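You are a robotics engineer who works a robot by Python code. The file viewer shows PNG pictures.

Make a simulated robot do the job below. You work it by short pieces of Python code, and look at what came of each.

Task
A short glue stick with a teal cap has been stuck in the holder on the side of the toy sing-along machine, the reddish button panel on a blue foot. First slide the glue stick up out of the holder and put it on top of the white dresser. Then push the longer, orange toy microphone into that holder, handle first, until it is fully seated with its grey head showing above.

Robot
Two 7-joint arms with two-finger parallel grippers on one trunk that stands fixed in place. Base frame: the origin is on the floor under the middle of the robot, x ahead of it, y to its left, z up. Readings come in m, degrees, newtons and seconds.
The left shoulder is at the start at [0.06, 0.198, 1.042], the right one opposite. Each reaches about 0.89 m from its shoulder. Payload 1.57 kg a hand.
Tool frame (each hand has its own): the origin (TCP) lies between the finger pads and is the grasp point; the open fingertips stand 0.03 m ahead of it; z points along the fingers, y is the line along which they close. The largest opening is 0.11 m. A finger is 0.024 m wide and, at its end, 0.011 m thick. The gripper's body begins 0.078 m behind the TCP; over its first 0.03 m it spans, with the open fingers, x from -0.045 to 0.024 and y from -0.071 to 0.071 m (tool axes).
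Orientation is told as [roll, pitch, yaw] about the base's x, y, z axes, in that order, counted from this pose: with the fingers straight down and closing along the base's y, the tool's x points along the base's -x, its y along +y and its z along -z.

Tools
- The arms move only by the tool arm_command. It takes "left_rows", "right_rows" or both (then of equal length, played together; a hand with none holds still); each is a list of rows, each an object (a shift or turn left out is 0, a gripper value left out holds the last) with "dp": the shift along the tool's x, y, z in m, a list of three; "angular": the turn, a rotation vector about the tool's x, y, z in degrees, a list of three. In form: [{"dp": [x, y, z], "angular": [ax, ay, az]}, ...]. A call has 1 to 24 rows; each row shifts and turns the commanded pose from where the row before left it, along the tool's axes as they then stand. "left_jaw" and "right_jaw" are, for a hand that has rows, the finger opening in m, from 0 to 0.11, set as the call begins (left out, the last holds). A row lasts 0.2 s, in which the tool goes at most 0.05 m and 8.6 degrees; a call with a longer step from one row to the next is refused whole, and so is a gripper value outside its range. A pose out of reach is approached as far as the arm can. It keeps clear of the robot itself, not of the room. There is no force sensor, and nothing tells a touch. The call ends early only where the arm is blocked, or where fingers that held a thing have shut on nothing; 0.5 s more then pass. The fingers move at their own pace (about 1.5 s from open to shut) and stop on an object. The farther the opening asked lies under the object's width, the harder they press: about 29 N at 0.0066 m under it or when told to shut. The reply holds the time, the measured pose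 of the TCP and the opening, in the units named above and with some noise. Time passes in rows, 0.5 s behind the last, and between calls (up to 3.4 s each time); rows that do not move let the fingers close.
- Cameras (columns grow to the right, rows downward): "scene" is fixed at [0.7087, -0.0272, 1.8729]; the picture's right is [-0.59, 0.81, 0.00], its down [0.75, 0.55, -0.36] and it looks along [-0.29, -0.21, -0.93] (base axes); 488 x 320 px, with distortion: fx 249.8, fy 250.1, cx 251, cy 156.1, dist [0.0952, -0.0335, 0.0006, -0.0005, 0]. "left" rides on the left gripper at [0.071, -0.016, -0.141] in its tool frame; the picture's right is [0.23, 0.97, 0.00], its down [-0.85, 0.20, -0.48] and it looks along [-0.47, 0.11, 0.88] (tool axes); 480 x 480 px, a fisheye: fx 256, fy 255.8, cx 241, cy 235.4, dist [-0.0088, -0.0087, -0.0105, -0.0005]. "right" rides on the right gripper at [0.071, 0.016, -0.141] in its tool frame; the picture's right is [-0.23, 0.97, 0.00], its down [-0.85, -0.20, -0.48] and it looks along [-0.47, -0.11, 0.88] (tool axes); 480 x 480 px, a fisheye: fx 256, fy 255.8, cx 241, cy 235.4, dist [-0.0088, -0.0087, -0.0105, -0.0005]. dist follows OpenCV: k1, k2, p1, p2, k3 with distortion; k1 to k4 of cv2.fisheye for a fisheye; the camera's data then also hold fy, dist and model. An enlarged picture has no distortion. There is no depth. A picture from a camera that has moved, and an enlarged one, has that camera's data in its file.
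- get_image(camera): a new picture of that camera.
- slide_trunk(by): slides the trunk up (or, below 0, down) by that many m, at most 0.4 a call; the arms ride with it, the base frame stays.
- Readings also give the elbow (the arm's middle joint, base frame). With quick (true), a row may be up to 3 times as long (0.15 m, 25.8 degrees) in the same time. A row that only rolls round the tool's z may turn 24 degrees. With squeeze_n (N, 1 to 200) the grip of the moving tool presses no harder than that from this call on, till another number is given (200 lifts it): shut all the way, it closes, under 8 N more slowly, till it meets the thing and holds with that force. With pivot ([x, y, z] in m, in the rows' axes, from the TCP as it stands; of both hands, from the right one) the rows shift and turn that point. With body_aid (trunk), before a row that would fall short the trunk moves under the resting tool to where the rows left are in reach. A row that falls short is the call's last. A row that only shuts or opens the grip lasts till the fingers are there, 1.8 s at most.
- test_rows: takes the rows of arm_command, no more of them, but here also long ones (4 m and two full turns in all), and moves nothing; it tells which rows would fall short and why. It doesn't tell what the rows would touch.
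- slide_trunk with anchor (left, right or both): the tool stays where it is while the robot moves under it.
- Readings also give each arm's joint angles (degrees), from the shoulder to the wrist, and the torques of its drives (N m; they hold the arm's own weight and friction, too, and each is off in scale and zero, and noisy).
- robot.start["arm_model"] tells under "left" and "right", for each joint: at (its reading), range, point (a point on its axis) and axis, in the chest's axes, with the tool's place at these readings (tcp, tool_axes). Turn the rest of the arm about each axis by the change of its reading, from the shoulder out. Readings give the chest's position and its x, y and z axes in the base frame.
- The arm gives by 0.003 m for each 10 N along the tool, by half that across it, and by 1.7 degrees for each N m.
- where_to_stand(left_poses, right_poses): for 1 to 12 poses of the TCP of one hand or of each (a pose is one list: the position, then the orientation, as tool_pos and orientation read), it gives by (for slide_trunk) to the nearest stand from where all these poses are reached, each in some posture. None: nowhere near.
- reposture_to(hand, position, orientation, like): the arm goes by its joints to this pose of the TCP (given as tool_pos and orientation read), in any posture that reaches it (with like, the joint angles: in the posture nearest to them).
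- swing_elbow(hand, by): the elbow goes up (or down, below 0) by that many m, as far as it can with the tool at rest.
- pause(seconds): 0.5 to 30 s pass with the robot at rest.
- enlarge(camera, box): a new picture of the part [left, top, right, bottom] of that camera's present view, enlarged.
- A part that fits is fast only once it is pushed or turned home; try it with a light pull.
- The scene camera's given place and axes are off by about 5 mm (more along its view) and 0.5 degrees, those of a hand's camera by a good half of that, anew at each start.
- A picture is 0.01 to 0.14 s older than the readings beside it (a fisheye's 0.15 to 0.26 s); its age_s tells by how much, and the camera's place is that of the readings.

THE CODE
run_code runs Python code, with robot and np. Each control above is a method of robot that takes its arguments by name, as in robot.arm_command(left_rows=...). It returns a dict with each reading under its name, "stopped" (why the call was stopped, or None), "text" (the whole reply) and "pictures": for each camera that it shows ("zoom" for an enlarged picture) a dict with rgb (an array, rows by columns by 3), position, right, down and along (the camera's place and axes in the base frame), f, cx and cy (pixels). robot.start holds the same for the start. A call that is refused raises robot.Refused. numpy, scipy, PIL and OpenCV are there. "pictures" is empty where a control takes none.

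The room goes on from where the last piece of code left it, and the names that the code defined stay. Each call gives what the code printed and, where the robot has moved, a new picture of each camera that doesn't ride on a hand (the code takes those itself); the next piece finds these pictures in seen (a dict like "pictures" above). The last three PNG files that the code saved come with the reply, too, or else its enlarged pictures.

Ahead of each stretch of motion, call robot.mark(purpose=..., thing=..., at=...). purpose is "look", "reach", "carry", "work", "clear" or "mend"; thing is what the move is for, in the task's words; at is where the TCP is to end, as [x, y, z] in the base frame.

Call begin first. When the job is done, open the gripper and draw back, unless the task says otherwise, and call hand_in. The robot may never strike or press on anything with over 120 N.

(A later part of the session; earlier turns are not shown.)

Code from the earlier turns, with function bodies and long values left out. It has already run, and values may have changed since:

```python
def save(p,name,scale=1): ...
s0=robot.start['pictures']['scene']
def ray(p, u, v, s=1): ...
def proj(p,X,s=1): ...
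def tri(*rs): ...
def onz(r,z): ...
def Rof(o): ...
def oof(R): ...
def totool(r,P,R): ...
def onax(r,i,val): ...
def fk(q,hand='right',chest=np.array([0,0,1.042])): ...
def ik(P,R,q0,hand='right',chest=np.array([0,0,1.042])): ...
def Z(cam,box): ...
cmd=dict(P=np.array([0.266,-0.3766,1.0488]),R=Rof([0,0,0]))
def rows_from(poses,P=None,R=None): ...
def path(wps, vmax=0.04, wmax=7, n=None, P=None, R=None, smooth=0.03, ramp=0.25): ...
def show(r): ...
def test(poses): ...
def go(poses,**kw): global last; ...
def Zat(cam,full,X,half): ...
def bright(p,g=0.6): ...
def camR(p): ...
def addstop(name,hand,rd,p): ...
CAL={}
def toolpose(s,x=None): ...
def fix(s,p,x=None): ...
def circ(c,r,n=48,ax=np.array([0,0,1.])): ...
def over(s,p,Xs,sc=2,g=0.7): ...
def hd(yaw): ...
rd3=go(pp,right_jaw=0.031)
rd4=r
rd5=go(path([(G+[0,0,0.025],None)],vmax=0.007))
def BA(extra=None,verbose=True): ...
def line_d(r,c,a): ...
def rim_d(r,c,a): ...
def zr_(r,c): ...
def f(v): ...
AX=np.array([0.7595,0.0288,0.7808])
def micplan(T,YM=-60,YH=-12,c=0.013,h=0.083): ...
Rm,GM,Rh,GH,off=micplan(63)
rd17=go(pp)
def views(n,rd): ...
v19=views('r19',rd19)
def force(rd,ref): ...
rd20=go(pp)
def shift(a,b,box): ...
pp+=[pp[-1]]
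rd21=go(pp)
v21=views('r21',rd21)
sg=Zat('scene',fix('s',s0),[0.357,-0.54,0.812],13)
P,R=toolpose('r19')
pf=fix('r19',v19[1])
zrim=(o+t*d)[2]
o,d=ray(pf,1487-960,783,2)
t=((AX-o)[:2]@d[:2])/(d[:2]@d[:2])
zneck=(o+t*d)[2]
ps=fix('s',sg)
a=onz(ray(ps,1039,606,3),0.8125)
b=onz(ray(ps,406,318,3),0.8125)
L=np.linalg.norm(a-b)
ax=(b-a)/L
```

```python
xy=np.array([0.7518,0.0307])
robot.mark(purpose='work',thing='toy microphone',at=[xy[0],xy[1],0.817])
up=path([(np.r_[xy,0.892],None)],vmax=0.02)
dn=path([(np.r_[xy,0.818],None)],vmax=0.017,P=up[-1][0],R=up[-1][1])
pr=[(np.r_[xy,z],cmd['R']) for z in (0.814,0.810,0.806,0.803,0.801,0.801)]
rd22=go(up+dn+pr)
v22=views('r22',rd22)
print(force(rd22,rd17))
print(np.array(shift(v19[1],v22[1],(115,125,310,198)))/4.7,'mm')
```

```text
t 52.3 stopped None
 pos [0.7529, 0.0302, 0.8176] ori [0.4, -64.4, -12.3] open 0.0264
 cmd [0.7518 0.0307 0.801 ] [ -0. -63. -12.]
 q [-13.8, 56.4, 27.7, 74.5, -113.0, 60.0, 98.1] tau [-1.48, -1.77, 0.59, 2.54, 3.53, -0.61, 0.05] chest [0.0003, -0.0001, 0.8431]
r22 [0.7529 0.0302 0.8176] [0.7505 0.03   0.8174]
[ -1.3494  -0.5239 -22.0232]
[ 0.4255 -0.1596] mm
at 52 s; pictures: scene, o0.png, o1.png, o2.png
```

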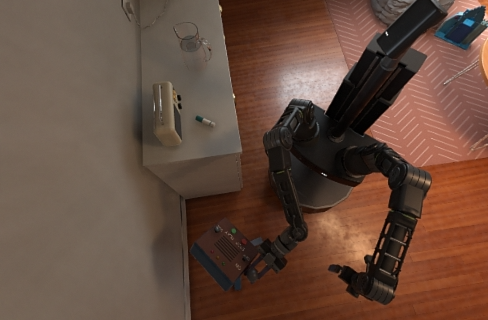

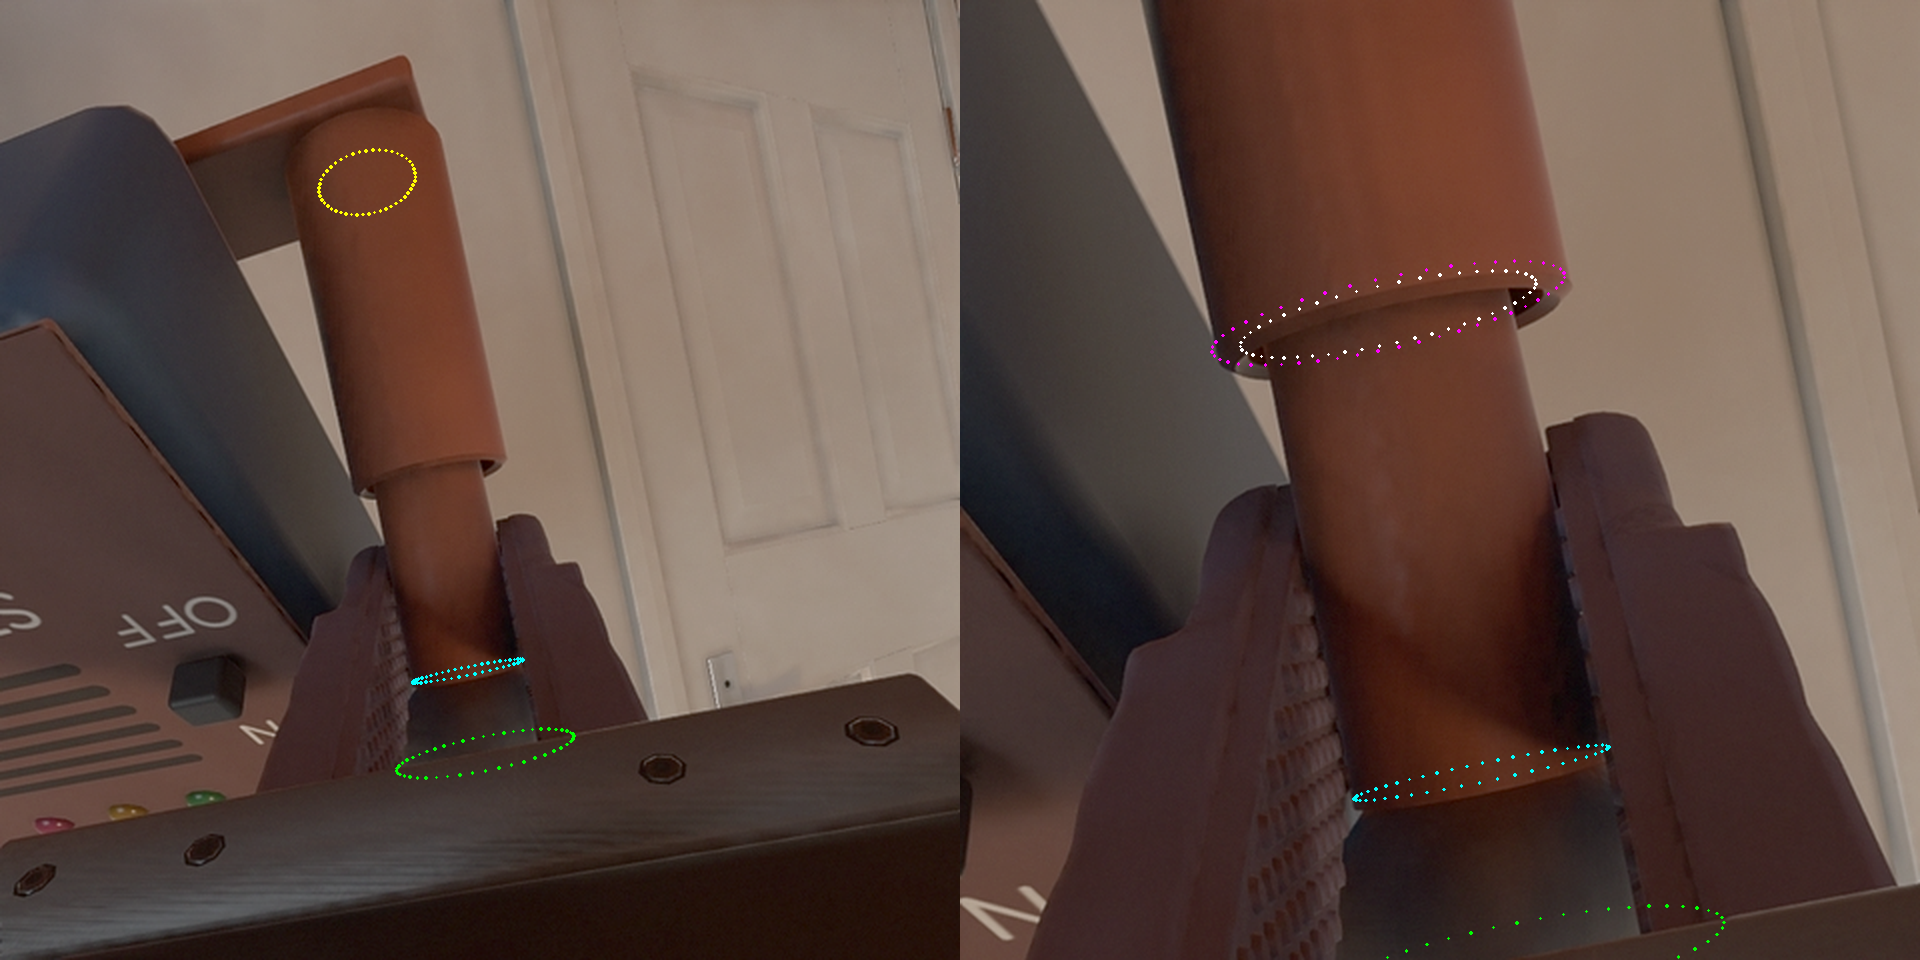

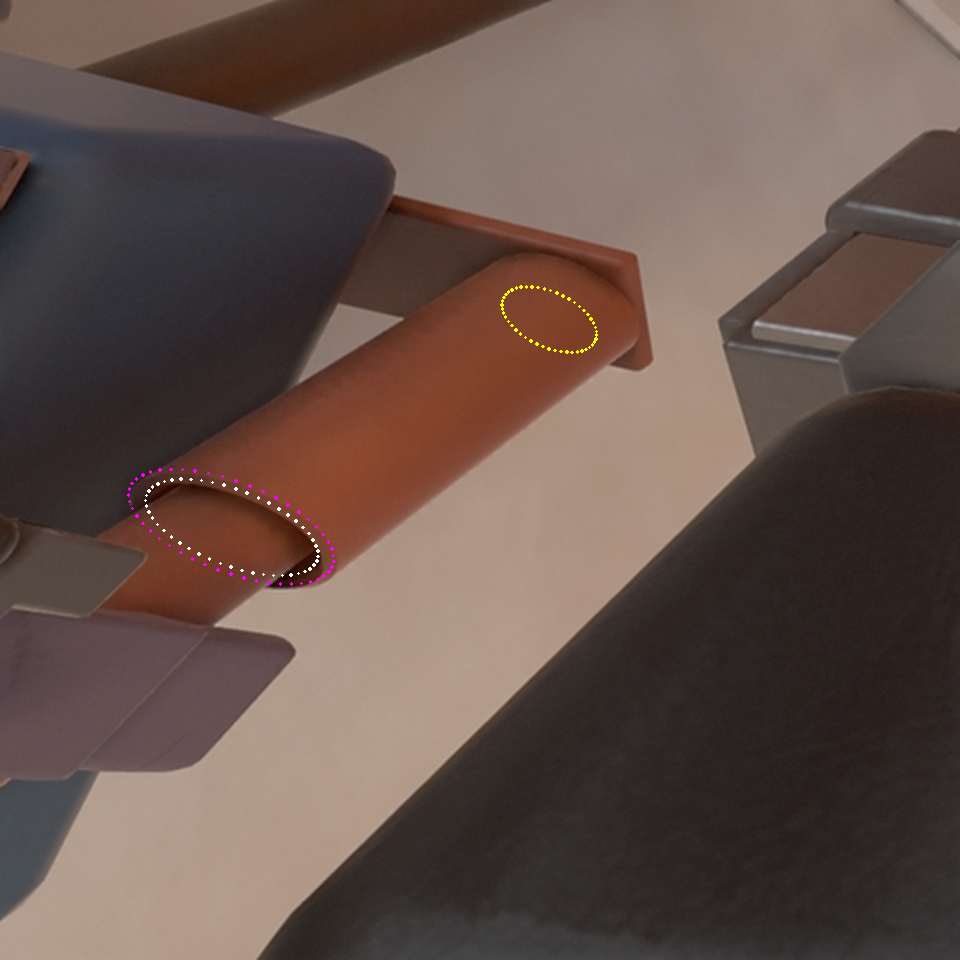

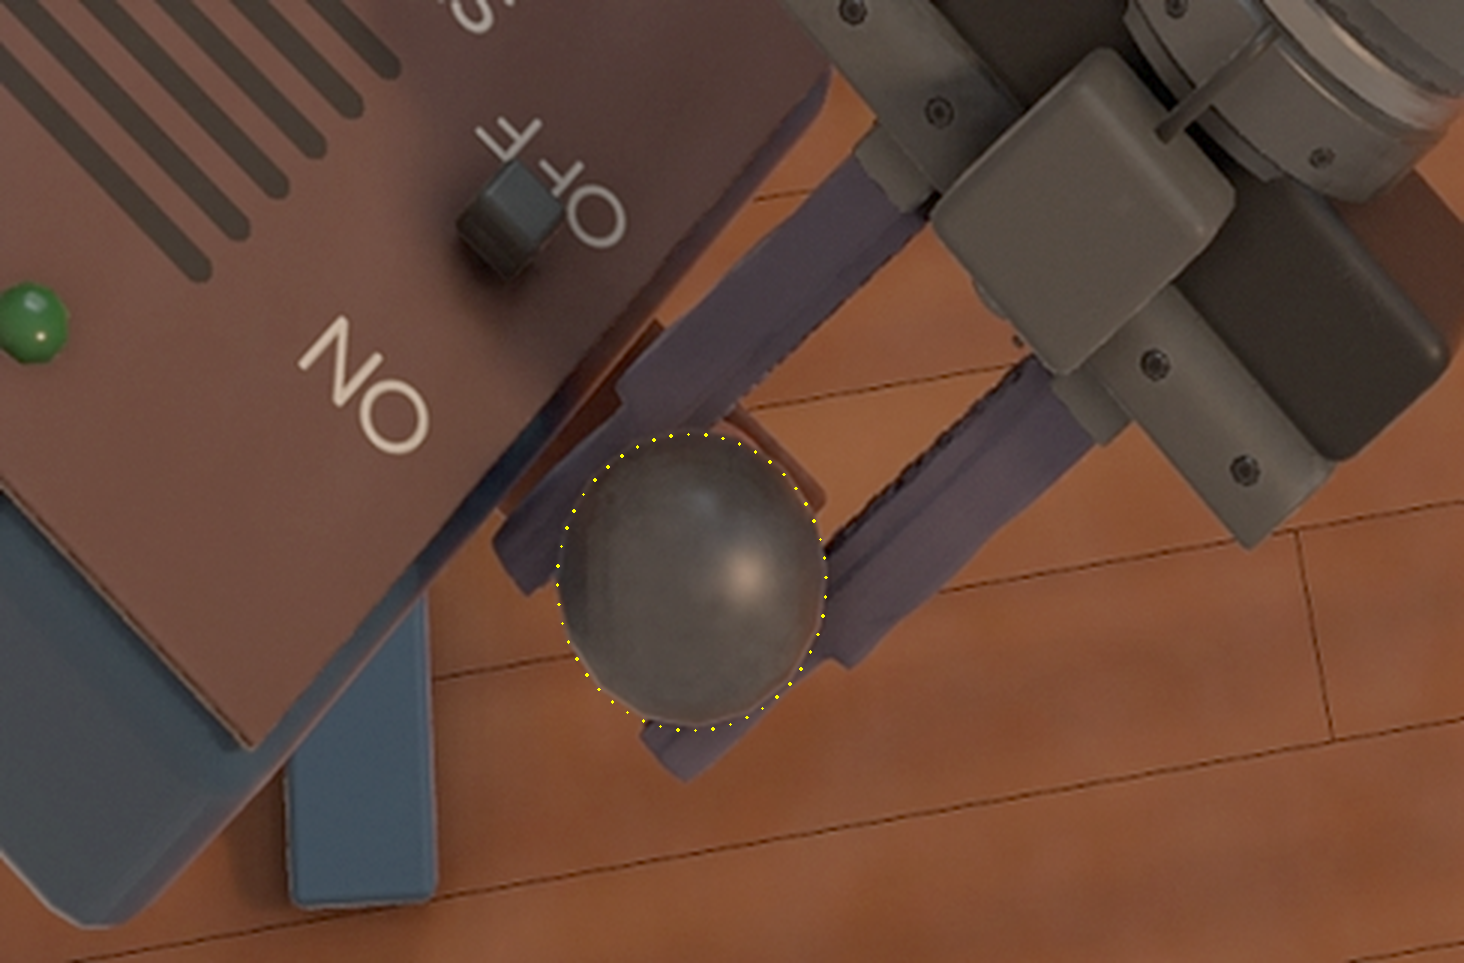

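```python
rd23=go(path([(np.r_[xy+[0,0.0003],0.8138],None)],n=3))
print(force(rd23,rd17))
P0=cmd['P'].copy();END=P0-0.09*Rh[:,2]+[-0.08,0.01,0.06]
robot.mark(purpose='clear',thing='toy microphone',at=END.tolist())
r=go([(P0,cmd['R'])]*2,right_jaw=0.032)
if r['right_opening']>0.030:
    r=go(path([(P0-0.09*Rh[:,2],None)],vmax=0.02))
    if not r['stopped']:
        rd24=go(path([(END,None)],vmax=0.022),right_jaw=0.09)
r24=robot.get_image(camera='right')['pictures']['right'];addstop('r24','right',last,r24)
r24a=Zat('right',fix('r24',r24),AX+[0,-0.02,0.01],85);s24=Z('scene',[180,210,300,296]);s24b=Z('scene',[125,10,335,150])
B=np.r_[AX[:2],0.710];Xs=[circ(AX,0.0187),circ(B+[0,0,0.119],0.0137),circ(B+[0,0,0.139],0.0217)]
over('r24',r24a,Xs).save('o0.png');save(bright(s24,0.7),'o1.png',2);save(bright(s24b,0.7),'o2.png',2)
```

```text
t 53.2 stopped None
 pos [0.7538, 0.0305, 0.817] ori [-0.2, -63.6, -12.0] open 0.0264
 cmd [0.7518 0.031  0.8138] [ -0. -63. -12.]
 q [-13.9, 56.2, 27.7, 74.0, -111.8, 59.9, 96.8] tau [-6.79, -15.22, 5.14, -4.46, -0.51, 0.06, -0.1] chest [0.0029, -0.0, 0.8425]
[-1.713   0.4184 -1.8374]
t 54.2 stopped None
 pos [0.7519, 0.0315, 0.8166] ori [0.4, -63.1, -12.4] open 0.0325
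 cmd [0.7518 0.031  0.8138] [ -0. -63. -12.]
 q [-13.9, 56.3, 28.0, 73.9, -111.2, 59.9, 96.6] tau [-6.67, -17.17, 5.2, -5.41, -1.14, 0.11, -0.1] chest [0.0029, 0.0001, 0.8428]
t 55.9 stopped None
 pos [0.6738, 0.0467, 0.8563] ori [0.4, -63.1, -12.4] open 0.0325
 cmd [0.6734 0.0477 0.8547] [ -0. -63. -12.]
 q [-15.5, 45.7, 32.2, 89.2, -107.8, 67.8, 101.4] tau [-6.08, -14.82, 5.28, -5.54, -1.14, 0.37, -0.06] chest [0.0018, 0.0011, 0.8415]
t 57.7 stopped None
 pos [0.5924, 0.0581, 0.9174] ori [0.3, -62.9, -12.1] open 0.0893
 cmd [0.5934 0.0577 0.9147] [ -0. -63. -12.]
 q [-27.0, 32.1, 26.0, 98.2, -94.7, 69.8, 101.5] tau [-4.96, -11.66, 4.19, -6.37, -1.2, 0.32, -0.1] chest [0.0016, 0.001, 0.8417]
r24 [0.5924 0.0581 0.9174] [0.5922 0.0588 0.9178]
at 58 s; pictures: scene, o0.png, o1.png, o2.png
```

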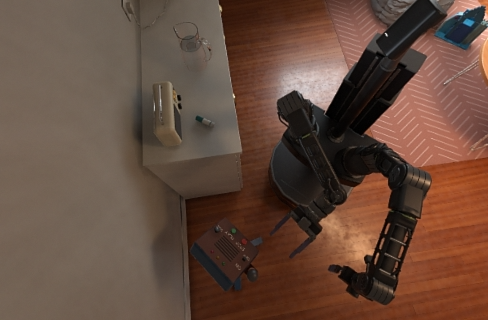

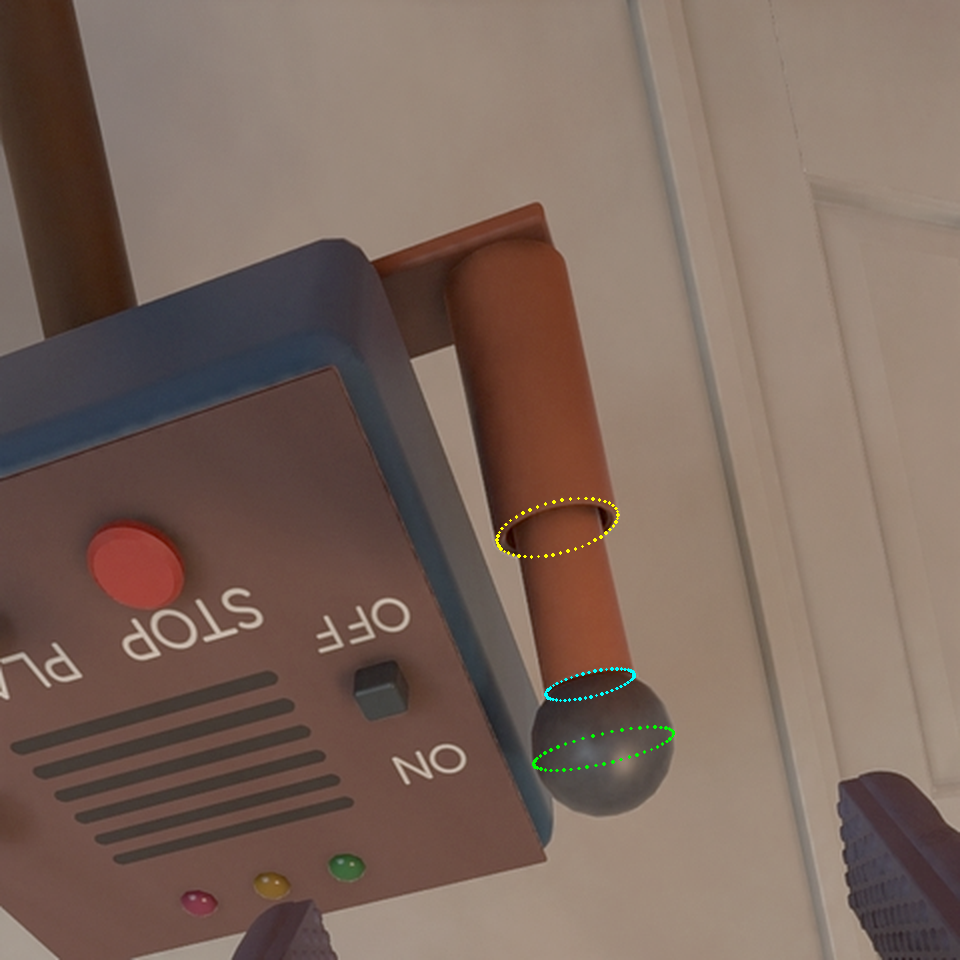

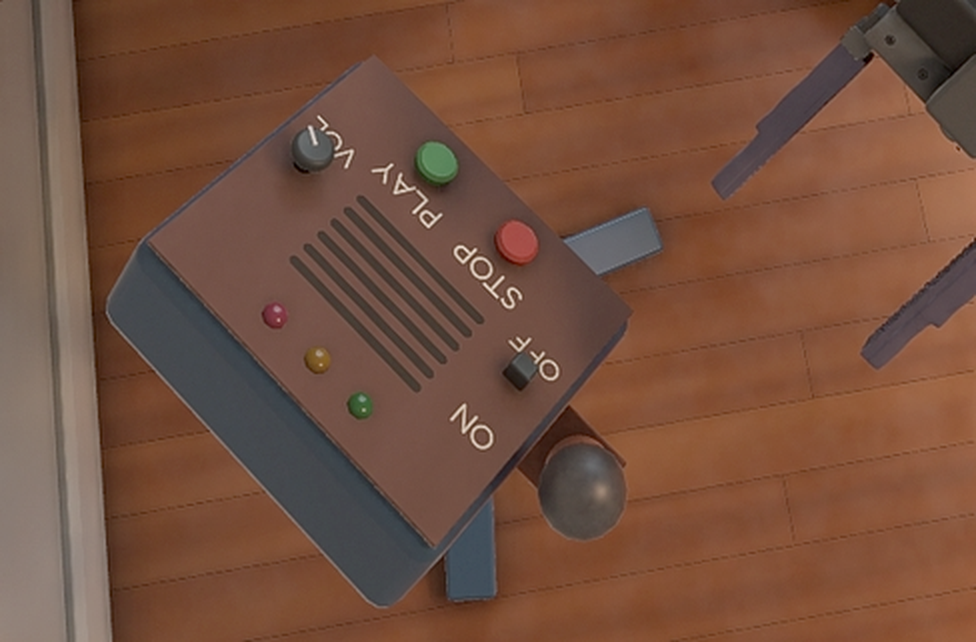

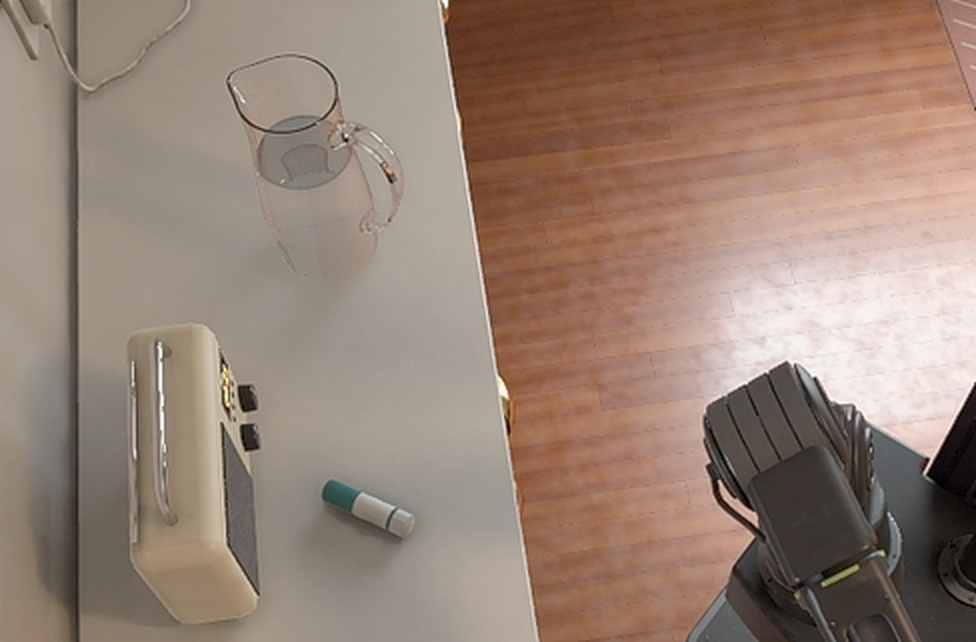

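Request:
hand_in()

```text
Handed in.
```

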